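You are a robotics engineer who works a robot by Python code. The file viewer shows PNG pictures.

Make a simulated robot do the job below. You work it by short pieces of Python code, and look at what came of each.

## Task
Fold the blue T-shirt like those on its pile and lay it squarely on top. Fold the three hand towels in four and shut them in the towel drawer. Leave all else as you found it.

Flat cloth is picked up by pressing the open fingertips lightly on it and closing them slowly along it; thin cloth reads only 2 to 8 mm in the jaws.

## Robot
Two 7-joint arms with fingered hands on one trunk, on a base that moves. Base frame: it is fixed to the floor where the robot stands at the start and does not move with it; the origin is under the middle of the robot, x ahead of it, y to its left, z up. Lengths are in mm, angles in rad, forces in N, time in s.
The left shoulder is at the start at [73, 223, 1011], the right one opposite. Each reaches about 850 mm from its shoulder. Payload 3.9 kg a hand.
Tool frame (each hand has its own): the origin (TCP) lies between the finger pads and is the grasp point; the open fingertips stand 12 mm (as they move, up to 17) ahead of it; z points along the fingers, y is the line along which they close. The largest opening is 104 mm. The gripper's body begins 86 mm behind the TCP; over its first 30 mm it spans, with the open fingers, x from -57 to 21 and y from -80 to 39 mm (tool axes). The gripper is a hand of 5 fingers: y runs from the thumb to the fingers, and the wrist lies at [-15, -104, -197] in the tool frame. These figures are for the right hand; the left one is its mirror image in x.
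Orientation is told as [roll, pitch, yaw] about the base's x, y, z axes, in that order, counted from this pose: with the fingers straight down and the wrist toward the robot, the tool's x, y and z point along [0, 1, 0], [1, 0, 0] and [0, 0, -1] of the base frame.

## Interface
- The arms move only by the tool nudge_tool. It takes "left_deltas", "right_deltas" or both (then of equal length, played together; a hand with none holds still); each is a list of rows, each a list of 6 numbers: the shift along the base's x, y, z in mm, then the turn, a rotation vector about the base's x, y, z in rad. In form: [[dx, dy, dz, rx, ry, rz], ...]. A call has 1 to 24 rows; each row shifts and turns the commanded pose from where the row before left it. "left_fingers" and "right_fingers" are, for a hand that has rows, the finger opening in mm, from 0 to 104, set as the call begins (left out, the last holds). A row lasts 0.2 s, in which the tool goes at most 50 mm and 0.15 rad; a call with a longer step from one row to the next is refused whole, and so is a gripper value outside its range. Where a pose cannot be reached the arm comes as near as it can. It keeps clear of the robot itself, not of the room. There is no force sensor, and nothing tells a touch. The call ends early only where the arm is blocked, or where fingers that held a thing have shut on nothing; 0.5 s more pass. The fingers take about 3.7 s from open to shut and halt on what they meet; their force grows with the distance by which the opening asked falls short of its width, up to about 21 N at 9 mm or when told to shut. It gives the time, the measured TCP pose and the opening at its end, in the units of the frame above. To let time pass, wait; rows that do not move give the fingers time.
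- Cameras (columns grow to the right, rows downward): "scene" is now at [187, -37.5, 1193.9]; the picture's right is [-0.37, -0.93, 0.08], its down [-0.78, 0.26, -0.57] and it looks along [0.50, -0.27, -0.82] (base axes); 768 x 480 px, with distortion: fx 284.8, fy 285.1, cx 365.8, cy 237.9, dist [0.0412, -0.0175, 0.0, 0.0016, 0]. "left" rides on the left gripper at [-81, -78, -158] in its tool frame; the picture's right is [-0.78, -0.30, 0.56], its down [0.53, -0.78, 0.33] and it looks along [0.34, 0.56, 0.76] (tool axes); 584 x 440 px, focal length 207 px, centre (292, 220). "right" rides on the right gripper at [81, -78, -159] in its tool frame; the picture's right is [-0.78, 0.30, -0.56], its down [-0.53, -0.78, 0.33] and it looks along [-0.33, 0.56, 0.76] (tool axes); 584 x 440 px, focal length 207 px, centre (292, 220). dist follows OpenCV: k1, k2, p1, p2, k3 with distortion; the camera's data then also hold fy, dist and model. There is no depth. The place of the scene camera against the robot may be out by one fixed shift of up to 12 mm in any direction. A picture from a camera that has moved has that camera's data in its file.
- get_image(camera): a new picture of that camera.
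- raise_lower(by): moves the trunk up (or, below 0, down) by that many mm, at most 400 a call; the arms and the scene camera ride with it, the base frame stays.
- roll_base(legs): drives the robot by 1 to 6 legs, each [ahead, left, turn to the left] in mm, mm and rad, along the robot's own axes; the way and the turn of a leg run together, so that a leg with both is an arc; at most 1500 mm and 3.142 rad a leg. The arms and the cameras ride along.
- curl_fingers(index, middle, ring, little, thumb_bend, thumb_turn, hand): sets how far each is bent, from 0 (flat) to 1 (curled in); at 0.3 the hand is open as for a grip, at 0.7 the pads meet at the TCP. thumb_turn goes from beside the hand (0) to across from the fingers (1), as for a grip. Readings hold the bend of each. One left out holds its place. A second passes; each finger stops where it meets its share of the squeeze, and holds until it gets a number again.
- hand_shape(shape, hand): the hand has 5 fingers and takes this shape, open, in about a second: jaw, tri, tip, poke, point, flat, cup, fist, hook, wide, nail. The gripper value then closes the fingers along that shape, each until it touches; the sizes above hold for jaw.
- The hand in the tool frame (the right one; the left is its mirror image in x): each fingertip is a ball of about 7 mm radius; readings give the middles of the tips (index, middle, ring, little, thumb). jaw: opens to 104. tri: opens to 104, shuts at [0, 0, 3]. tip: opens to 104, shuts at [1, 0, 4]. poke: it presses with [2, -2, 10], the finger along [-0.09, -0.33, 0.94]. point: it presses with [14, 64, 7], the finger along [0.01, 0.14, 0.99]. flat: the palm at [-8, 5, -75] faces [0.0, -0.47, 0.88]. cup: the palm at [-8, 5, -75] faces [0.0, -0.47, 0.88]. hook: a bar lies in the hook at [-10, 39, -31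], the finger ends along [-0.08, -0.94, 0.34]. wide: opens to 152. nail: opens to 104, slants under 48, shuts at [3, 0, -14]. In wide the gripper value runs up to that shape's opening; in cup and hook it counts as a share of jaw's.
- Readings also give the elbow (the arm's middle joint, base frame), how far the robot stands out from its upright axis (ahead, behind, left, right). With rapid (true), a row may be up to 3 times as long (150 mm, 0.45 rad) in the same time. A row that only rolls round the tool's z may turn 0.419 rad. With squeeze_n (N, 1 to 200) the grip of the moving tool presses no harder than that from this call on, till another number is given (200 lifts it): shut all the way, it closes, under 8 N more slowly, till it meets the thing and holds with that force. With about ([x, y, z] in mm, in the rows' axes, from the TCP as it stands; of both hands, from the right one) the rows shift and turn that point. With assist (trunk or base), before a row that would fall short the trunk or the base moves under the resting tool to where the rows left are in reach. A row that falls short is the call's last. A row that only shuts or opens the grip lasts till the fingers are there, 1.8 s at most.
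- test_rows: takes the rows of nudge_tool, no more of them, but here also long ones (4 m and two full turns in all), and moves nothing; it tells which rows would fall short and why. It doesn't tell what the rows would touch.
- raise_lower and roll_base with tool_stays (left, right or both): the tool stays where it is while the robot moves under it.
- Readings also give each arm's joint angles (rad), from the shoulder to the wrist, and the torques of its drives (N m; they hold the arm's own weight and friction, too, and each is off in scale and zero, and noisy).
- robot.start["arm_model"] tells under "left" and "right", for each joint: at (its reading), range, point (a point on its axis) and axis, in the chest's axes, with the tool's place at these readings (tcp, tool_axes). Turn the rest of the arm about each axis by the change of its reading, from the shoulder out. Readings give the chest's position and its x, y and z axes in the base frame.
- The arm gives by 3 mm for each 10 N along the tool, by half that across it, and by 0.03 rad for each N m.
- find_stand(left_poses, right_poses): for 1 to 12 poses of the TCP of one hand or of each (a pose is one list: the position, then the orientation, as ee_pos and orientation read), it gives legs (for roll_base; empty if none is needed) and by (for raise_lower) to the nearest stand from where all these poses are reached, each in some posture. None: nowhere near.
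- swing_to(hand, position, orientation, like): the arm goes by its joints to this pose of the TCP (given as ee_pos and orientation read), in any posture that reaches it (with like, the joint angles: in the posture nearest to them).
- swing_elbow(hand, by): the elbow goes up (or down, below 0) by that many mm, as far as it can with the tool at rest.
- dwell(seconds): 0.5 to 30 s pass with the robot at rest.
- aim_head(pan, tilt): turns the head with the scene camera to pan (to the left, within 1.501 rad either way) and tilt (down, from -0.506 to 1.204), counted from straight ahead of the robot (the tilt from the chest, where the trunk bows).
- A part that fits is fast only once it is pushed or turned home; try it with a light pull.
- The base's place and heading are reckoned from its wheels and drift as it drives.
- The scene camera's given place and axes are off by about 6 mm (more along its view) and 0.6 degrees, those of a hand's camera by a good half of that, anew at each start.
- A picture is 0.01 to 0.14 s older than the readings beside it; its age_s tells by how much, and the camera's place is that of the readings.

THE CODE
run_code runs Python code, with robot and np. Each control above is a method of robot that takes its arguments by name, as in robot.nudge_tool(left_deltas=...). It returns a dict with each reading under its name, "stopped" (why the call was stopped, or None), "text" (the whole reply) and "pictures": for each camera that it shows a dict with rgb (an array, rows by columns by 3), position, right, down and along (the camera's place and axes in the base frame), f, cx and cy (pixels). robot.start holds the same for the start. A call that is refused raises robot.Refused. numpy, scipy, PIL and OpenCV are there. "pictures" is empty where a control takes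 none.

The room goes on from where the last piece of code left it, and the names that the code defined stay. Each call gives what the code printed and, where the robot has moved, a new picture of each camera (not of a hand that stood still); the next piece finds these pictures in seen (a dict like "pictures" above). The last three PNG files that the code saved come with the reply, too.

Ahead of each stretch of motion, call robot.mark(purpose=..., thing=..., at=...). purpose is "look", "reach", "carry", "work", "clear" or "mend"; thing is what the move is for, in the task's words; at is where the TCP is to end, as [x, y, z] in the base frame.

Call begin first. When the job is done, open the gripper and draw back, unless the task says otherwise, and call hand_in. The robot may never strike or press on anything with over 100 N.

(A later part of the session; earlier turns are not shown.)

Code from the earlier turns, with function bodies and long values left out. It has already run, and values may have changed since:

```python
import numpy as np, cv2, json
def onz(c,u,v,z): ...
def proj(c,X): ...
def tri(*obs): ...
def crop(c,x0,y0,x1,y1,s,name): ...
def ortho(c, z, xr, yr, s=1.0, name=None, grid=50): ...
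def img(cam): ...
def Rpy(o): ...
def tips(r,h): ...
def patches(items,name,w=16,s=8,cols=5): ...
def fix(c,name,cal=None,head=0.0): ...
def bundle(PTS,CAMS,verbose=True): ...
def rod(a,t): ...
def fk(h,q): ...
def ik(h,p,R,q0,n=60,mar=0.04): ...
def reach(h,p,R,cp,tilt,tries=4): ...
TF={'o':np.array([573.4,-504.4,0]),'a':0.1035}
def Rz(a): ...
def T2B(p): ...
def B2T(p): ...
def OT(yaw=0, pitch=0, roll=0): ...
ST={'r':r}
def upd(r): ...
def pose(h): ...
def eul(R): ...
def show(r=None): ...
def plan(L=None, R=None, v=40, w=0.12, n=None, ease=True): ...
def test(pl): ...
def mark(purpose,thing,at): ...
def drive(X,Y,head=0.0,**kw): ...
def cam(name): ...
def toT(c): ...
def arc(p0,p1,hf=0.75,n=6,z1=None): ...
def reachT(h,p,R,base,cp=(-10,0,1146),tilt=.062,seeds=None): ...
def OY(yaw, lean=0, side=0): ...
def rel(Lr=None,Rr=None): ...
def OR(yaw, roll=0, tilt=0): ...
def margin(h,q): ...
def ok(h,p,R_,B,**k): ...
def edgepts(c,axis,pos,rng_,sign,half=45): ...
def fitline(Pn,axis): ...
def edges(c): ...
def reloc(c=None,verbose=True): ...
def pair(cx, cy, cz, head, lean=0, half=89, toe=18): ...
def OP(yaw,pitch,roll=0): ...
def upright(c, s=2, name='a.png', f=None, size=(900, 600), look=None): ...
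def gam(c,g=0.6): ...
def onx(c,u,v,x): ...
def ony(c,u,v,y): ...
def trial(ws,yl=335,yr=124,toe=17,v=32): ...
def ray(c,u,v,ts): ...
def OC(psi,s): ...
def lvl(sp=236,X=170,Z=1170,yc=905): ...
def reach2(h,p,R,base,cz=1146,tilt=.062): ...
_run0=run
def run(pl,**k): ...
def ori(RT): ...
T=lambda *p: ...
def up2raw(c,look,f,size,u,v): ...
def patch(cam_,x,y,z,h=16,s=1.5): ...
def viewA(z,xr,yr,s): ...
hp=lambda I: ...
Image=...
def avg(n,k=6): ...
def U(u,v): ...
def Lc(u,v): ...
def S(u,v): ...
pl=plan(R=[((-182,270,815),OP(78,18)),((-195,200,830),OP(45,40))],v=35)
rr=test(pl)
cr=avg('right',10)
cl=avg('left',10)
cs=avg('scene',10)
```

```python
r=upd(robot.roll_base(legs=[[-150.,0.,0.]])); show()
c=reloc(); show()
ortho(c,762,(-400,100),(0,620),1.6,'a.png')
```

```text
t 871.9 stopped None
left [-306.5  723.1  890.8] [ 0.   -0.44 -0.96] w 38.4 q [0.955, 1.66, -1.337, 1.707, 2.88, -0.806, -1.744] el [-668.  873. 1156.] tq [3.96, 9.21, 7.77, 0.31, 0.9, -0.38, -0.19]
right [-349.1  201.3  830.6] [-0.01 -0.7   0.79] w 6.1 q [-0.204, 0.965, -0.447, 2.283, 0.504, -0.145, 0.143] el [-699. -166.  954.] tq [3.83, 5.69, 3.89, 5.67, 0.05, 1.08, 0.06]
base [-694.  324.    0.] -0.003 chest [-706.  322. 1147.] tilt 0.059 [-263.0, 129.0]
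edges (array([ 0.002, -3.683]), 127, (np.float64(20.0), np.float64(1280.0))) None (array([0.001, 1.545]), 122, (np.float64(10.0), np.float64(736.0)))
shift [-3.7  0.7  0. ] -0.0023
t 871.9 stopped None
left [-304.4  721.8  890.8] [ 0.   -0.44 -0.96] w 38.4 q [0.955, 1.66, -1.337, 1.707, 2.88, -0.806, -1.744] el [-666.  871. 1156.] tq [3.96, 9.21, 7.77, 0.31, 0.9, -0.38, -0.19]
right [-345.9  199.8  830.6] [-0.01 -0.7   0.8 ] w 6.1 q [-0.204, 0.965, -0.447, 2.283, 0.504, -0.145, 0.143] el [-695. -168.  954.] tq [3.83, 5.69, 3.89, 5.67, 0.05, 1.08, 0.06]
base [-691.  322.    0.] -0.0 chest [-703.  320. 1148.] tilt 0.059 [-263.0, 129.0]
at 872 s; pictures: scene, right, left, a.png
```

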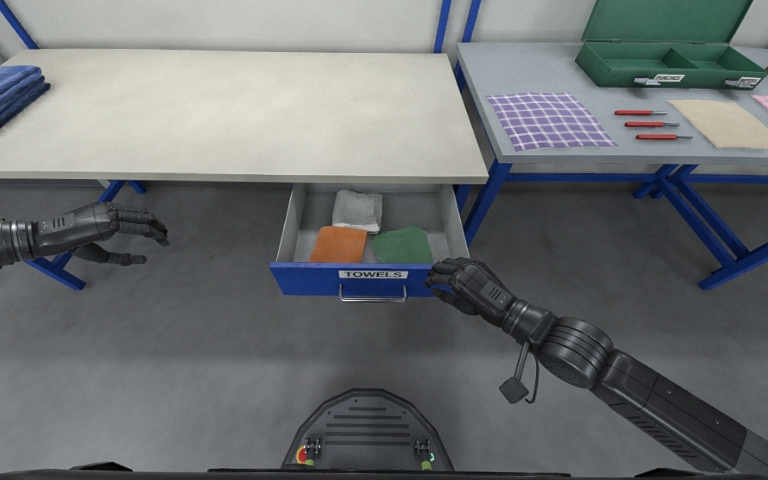

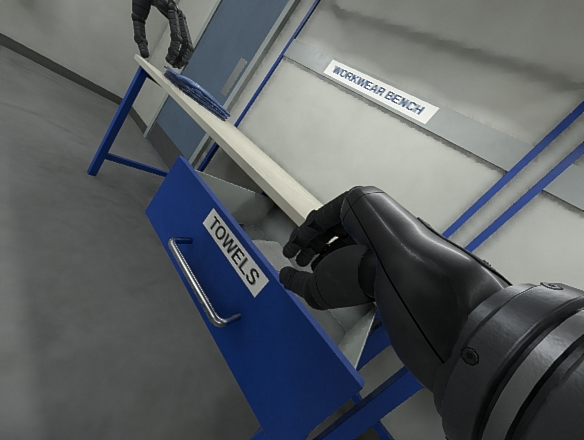

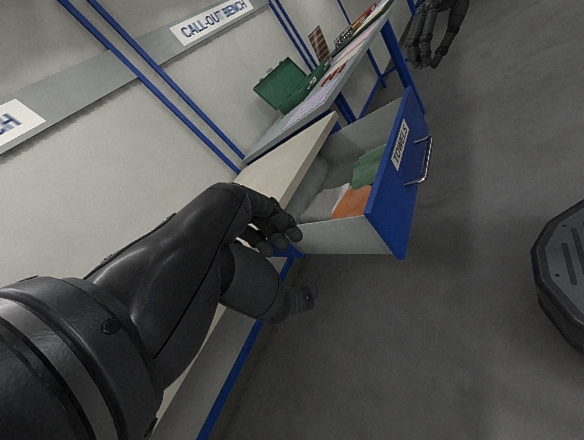

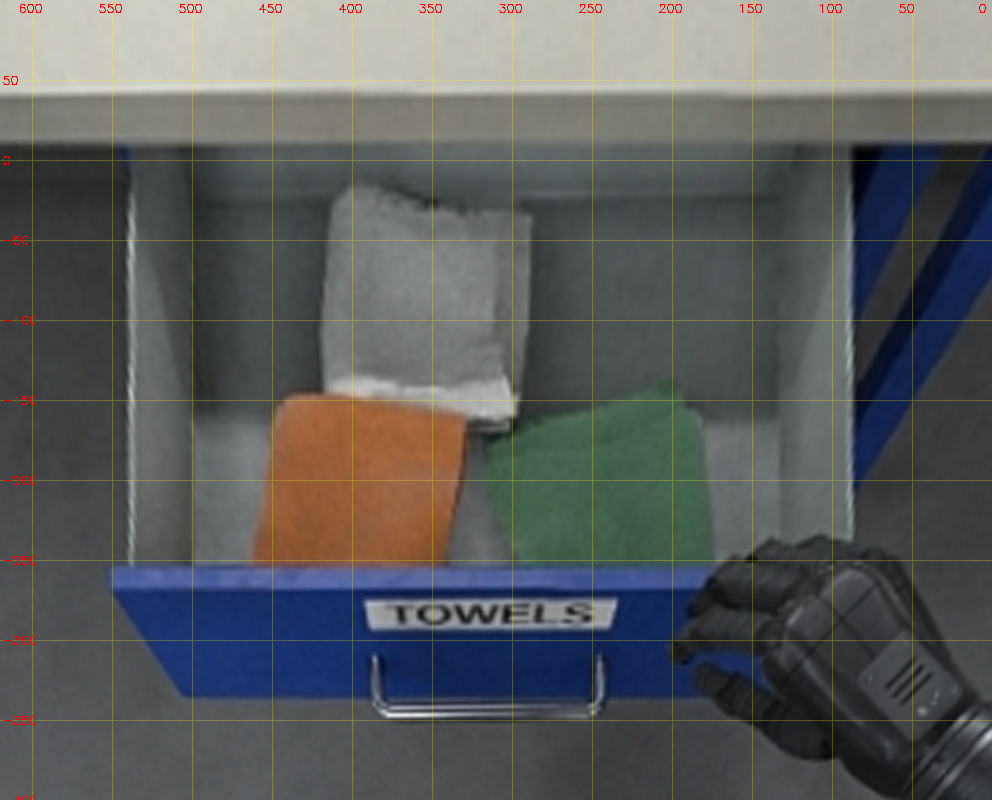

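```python
Rp=OP(3,62)
p1=plan(R=[((-335,190,760),OP(22,52)),((-312,185,705),OP(6,61)),((-288,185,695),Rp)],v=38)
rr=test(p1); print(rr['text']); assert 'every row' in rr['text']
both={'right':np.vstack([p1['right'],[[*(Rz(TF['a'])@[48,0,0]),0,0,0]]*6])}
rr=test(both); print(rr['text']); assert 'every row' in rr['text']
mark('reach','towel drawer',(-288,185,695)); run(p1,quiet=True)
print([B2T(t).round() for t in tips(ST['r'],'right')])
mark('work','towel drawer',(-28,185,695))
p2=plan(R=[((-278,185,695),Rp),((-28,185,695),Rp)],v=20)
rr=test(p2); assert 'every row' in rr['text'], rr['text']
run(p2)
cr=avg('right',3); upright(cr,look=(0,230,710),f=420,name='a.png',size=(1000,750))
cl=avg('left',3); upright(cl,look=(0,400,710),f=900,name='b.png',size=(1000,750))
```

```text
N 9 every row is in reach
right fingertips at the last pose, as now bent (base frame): [[321.0, -344.0, 702.0], [325.0, -361.0, 702.0], [326.0, -378.0, 704.0], [319.0, -394.0, 712.0], [312.0, -352.0, 684.0]]
every row is in reach
right fingertips at the last pose, as now bent (base frame): [[321.0, -344.0, 702.0], [325.0, -361.0, 702.0], [326.0, -378.0, 704.0], [319.0, -394.0, 712.0], [312.0, -352.0, 684.0]]
N 15 every row is in reach
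right fingertips at the last pose, as now bent (base frame): [[606.0, -300.0, 702.0], [609.0, -317.0, 702.0], [610.0, -334.0, 704.0], [603.0, -350.0, 712.0], [596.0, -308.0, 684.0]]
every row is in reach
right fingertips at the last pose, as now bent (base frame): [[606.0, -300.0, 702.0], [609.0, -317.0, 702.0], [610.0, -334.0, 704.0], [603.0, -350.0, 712.0], [596.0, -308.0, 684.0]]
[array([-278.,  191.,  702.]), array([-278.,  175.,  701.]), array([-279.,  158.,  704.]), array([-288.,  143.,  712.]), array([-289.,  185.,  684.])]
N 15 every row is in reach
right fingertips at the last pose, as now bent (base frame): [[577.0, -305.0, 702.0], [580.0, -321.0, 702.0], [581.0, -339.0, 704.0], [574.0, -354.0, 712.0], [567.0, -313.0, 684.0]]
t 877.6 stopped None
left [-302.7  721.8  889.8] [ 0.   -0.44 -0.96] w 38.4 q [0.955, 1.66, -1.335, 1.71, 2.876, -0.803, -1.74] el [-666.  871. 1155.] tq [3.58, 9.64, 7.57, 1.3, 0.91, -0.4, -0.13]
right [-30.2 185.3 694. ] [ 0.01 -1.07  0.04] w 5.5 q [0.501, -0.023, -0.262, 0.644, 0.349, 0.66, -0.211] el [-505.  109.  857.] tq [16.53, -0.93, 1.06, 7.8, 0.04, 1.27, -0.05]
base [-691.  322.    0.] -0.0 chest [-701.  322. 1147.] tilt 0.061 [-263.0, 129.0]
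at 878 s; pictures: scene, right, a.png, b.png
```

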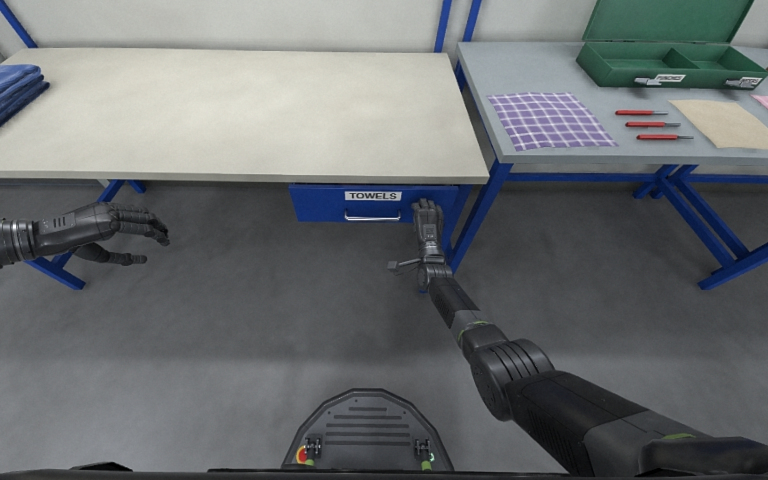

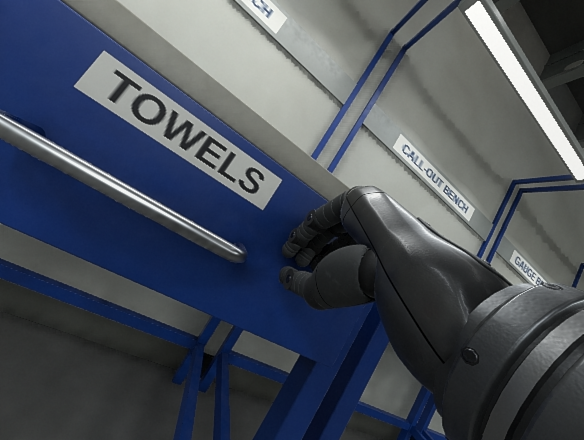

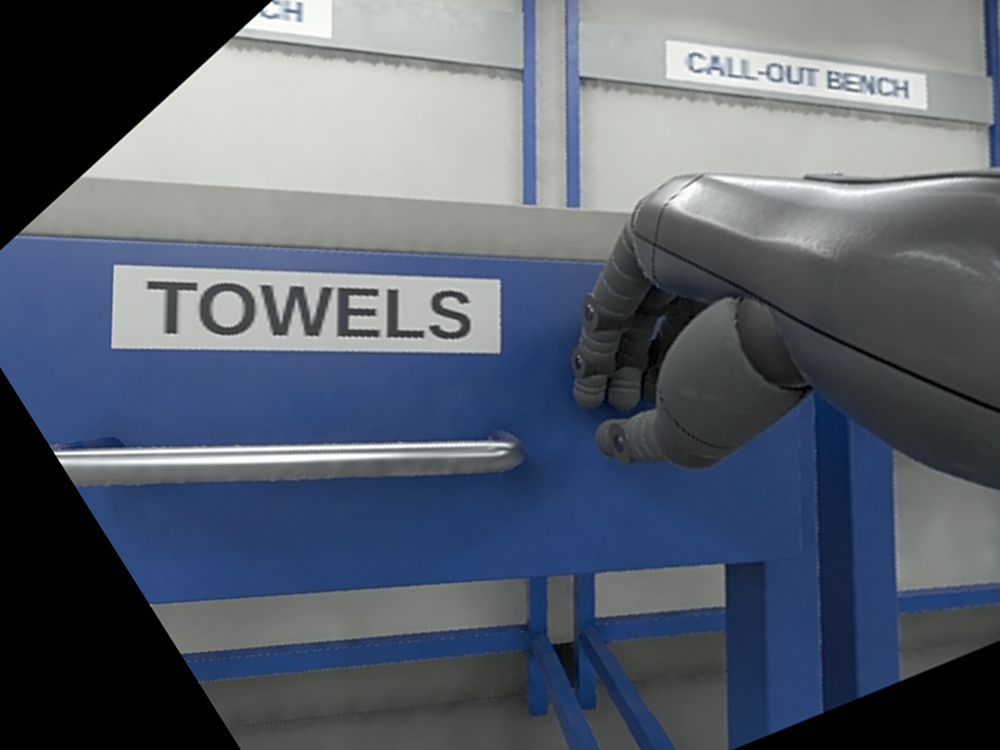

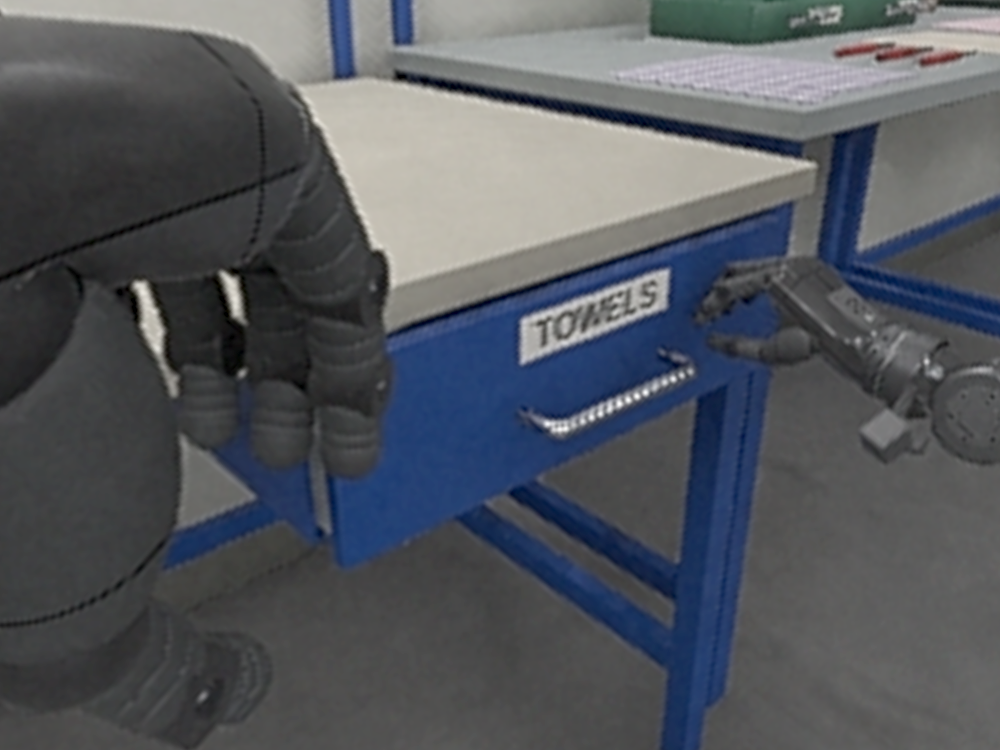

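```python
mark('work','towel drawer',(-3,185,695))
p=plan(R=[((-4,185,695),Rp)],v=6)
rr=test(p); assert 'every row' in rr['text'], rr['text']
r=_run0(p); print(r['stopped'])
print([B2T(t).round(1) for t in tips(ST['r'],'right')])
cr=avg('right',3); upright(cr,look=(0,230,710),f=420,name='a.png',size=(1000,750))
cl=avg('left',6); upright(cl,look=(10,550,660),f=2200,name='b.png',size=(1000,750))
```

```text
N 6 every row is in reach
right fingertips at the last pose, as now bent (base frame): [[603.0, -301.0, 704.0], [606.0, -318.0, 703.0], [607.0, -335.0, 705.0], [600.0, -351.0, 713.0], [593.0, -309.0, 685.0]]
t 879.4 stopped None
left [-303.   721.7  890.1] [ 0.   -0.44 -0.96] w 38.4 q [0.955, 1.66, -1.335, 1.71, 2.876, -0.803, -1.74] el [-666.  871. 1155.] tq [3.86, 9.32, 7.57, 0.28, 0.95, -0.5, -0.16]
right [ -4.7 185.3 695.1] [-0.01 -1.09  0.06] w 6.1 q [0.7, -0.058, -0.3, 0.279, 0.326, 0.826, -0.131] el [-451.  121.  895.] tq [18.37, -2.07, 0.88, 7.46, 0.15, 0.89, -0.05]
base [-691.  322.    0.] -0.0 chest [-702.  322. 1147.] tilt 0.061 [-263.0, 129.0]
None
[array([  1.7, 191.9, 702.3]), array([  3.1, 174.7, 701.5]), array([  2.8, 158.6, 704.6]), array([ -6.5, 143.4, 712.6]), array([ -7. , 184.7, 684.4])]
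at 879 s; pictures: scene, right, a.png, b.png
```

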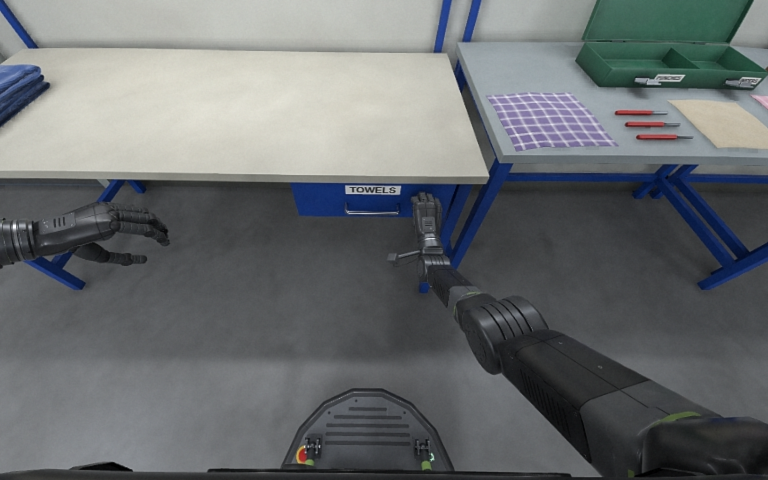

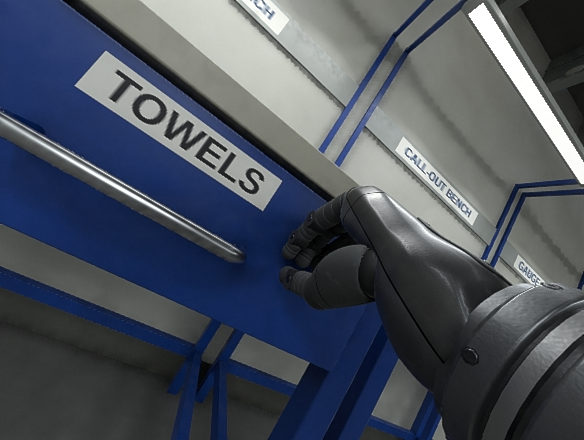

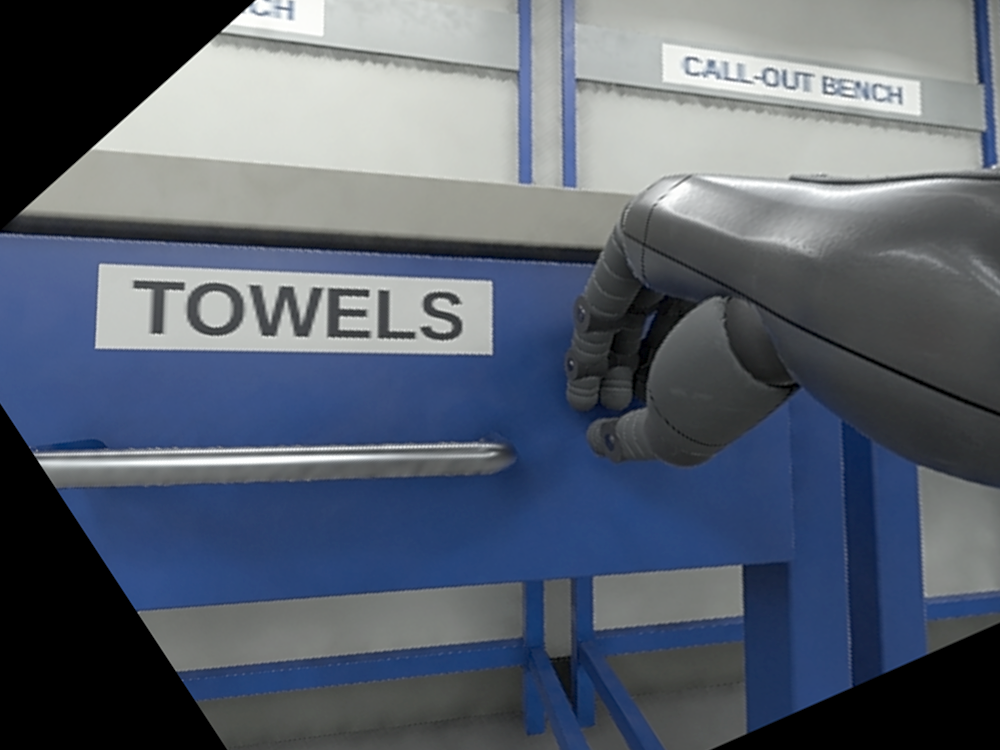

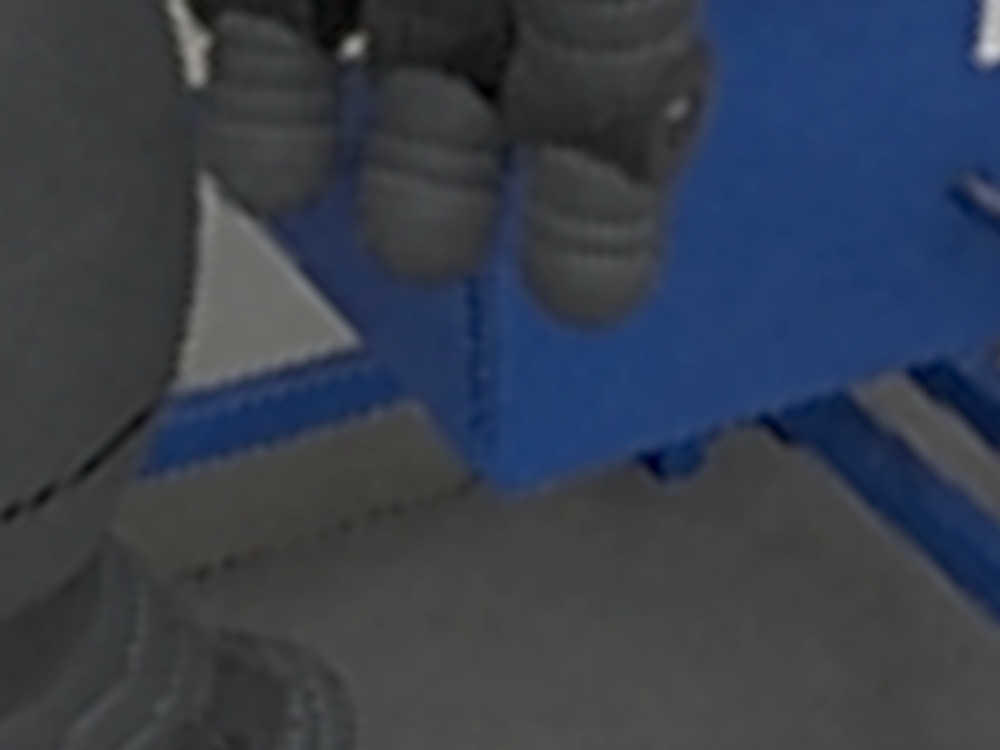

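```python
mark('clear','towel drawer',(-260,110,800))
p=plan(R=[((-70,182,697),Rp),((-260,110,800),OP(15,50))],v=36)
rr=test(p); assert 'every row' in rr['text'], rr['text']
run(p,rf=70)
cl=avg('left',6); upright(cl,look=(10,550,660),f=2200,name='b.png',size=(1000,750))
cs=avg('scene',4); Image.fromarray(cv2.resize(cs['rgb'],None,fx=1.7,fy=1.7,interpolation=cv2.INTER_CUBIC)).save('a.png')
cr=avg('right',4); upright(cr,look=(200,1500,820),f=1500,name='c.png',size=(1000,600))
```

```text
N 10 every row is in reach
right fingertips at the last pose, as now bent (base frame): [[360.0, -413.0, 806.0], [367.0, -429.0, 806.0], [373.0, -445.0, 809.0], [371.0, -461.0, 818.0], [351.0, -424.0, 791.0]]
t 881.8 stopped None
left [-303.5  721.5  890.3] [ 0.   -0.44 -0.96] w 38.4 q [0.955, 1.66, -1.337, 1.705, 2.878, -0.806, -1.742] el [-665.  871. 1155.] tq [3.85, 9.41, 7.12, 0.17, 0.87, -0.41, -0.17]
right [-258.1  109.4  800.9] [ 0.01 -0.88  0.26] w 70.6 q [-0.335, 0.407, -0.082, 2.046, 0.557, -0.072, -0.211] el [-758.  -32.  860.] tq [3.18, 3.45, 2.45, 6.77, 0.14, 1.21, 0.04]
base [-691.  322.    0.] -0.0 chest [-702.  320. 1148.] tilt 0.06 [-262.0, 129.0]
at 882 s; pictures: scene, right, b.png, a.png, c.png
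```

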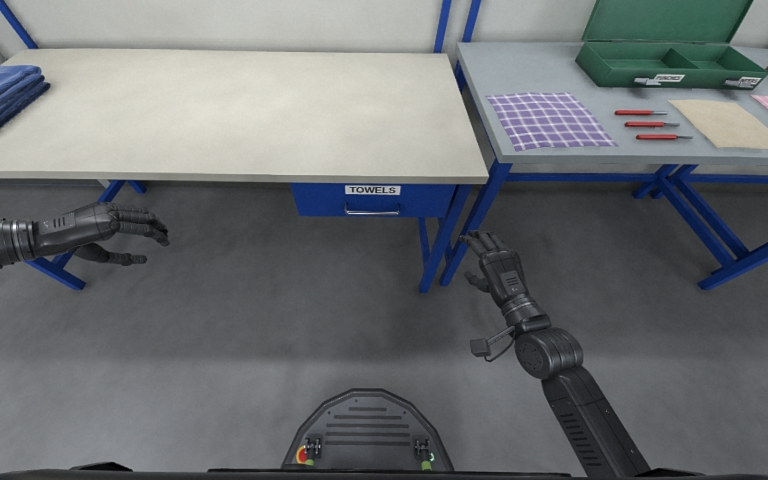

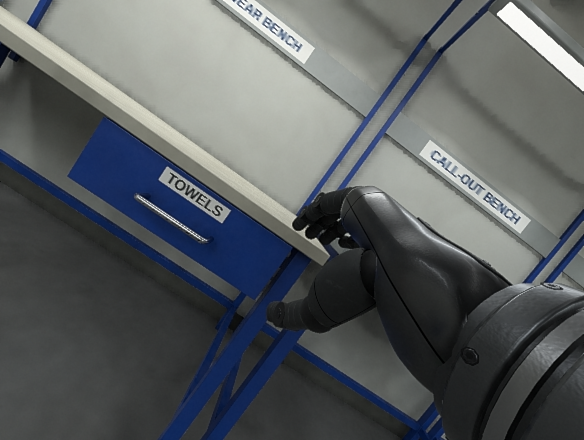

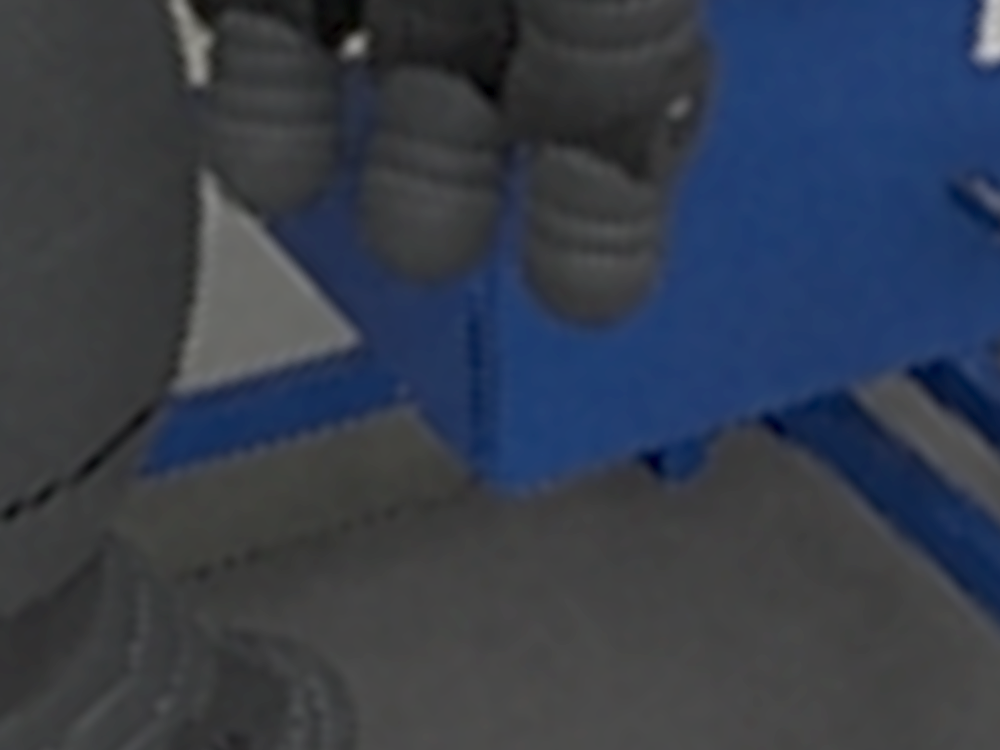

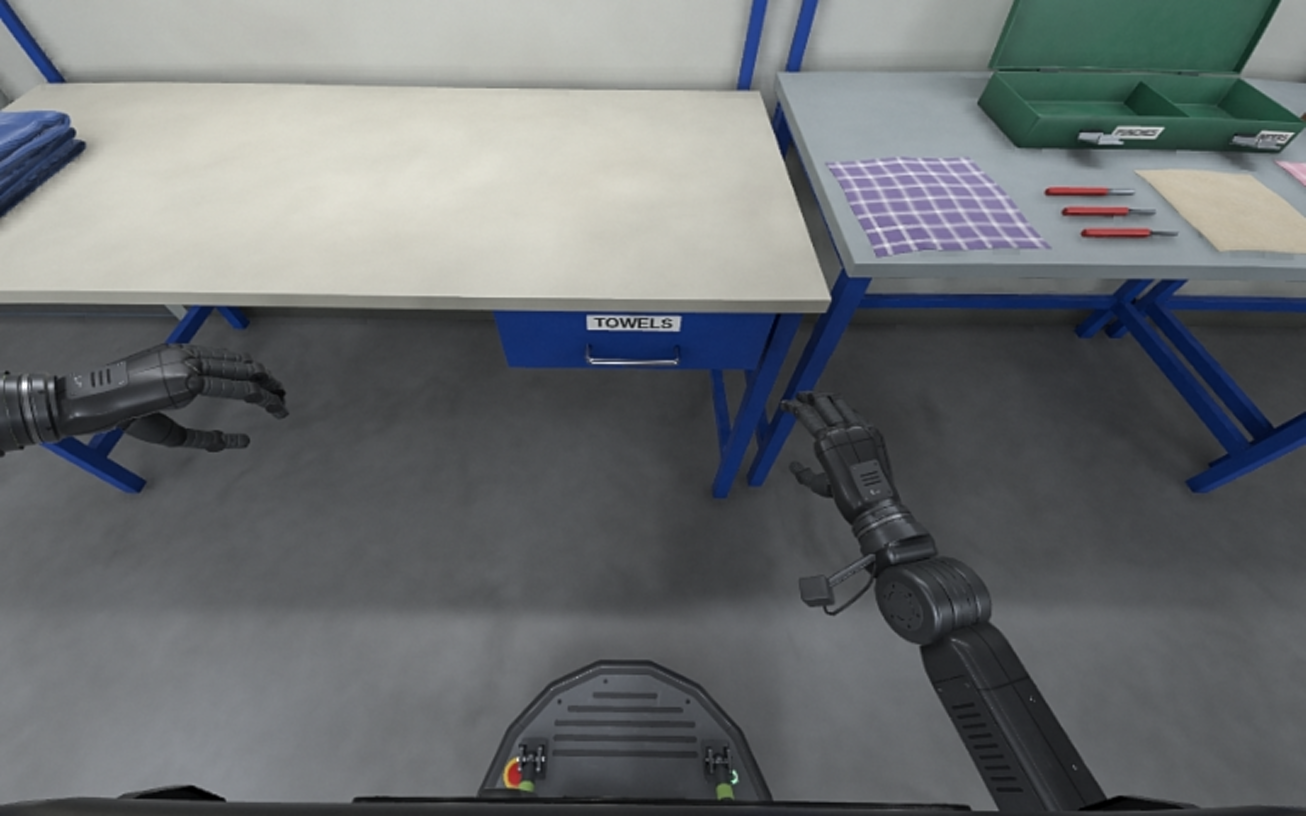

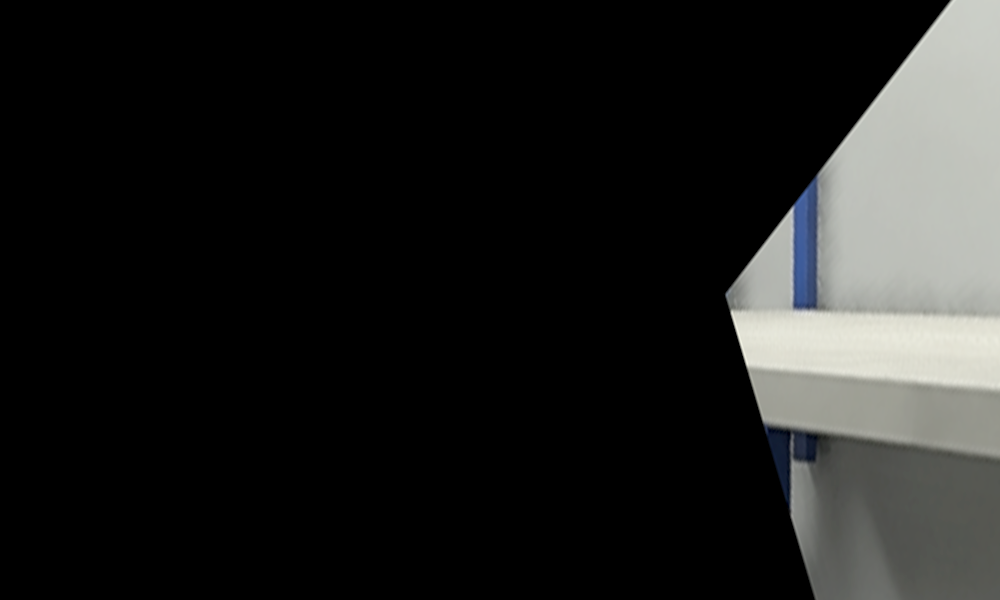

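```python
mark('look','blue T-shirt',(-258,109,801))
upd(robot.aim_head(pan=0.7,tilt=0.55))
cs=avg('scene',6); upright(cs,look=(250,1450,840),f=1500,name='a.png',size=(1000,600))
```

```text
at 883 s; pictures: scene, a.png
```

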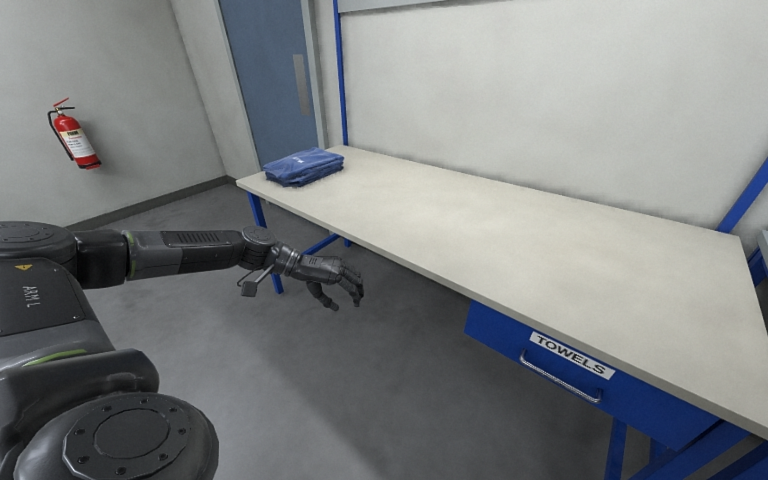

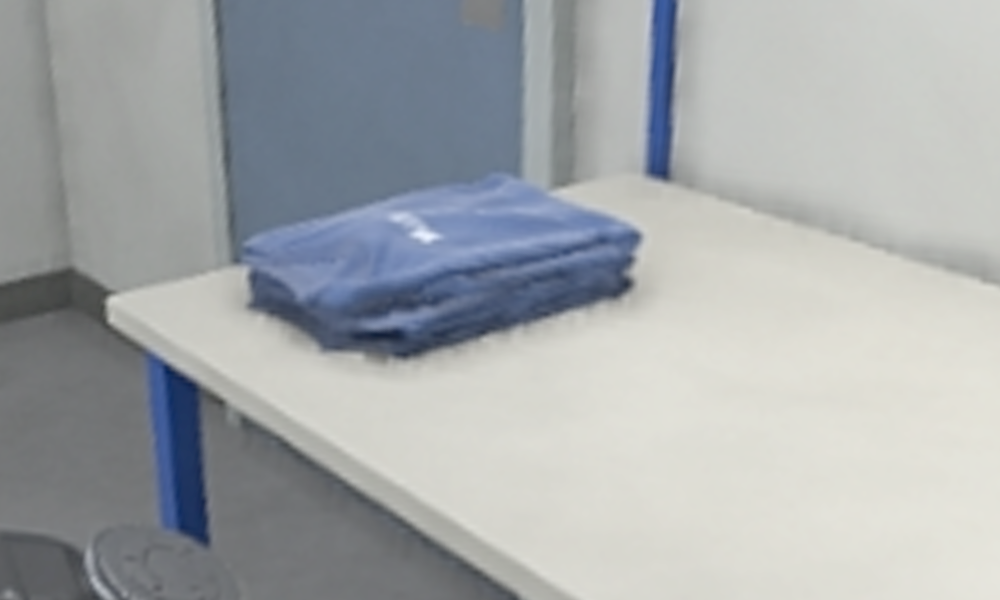

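Request:
hand_in()

```text
Handed in.
```

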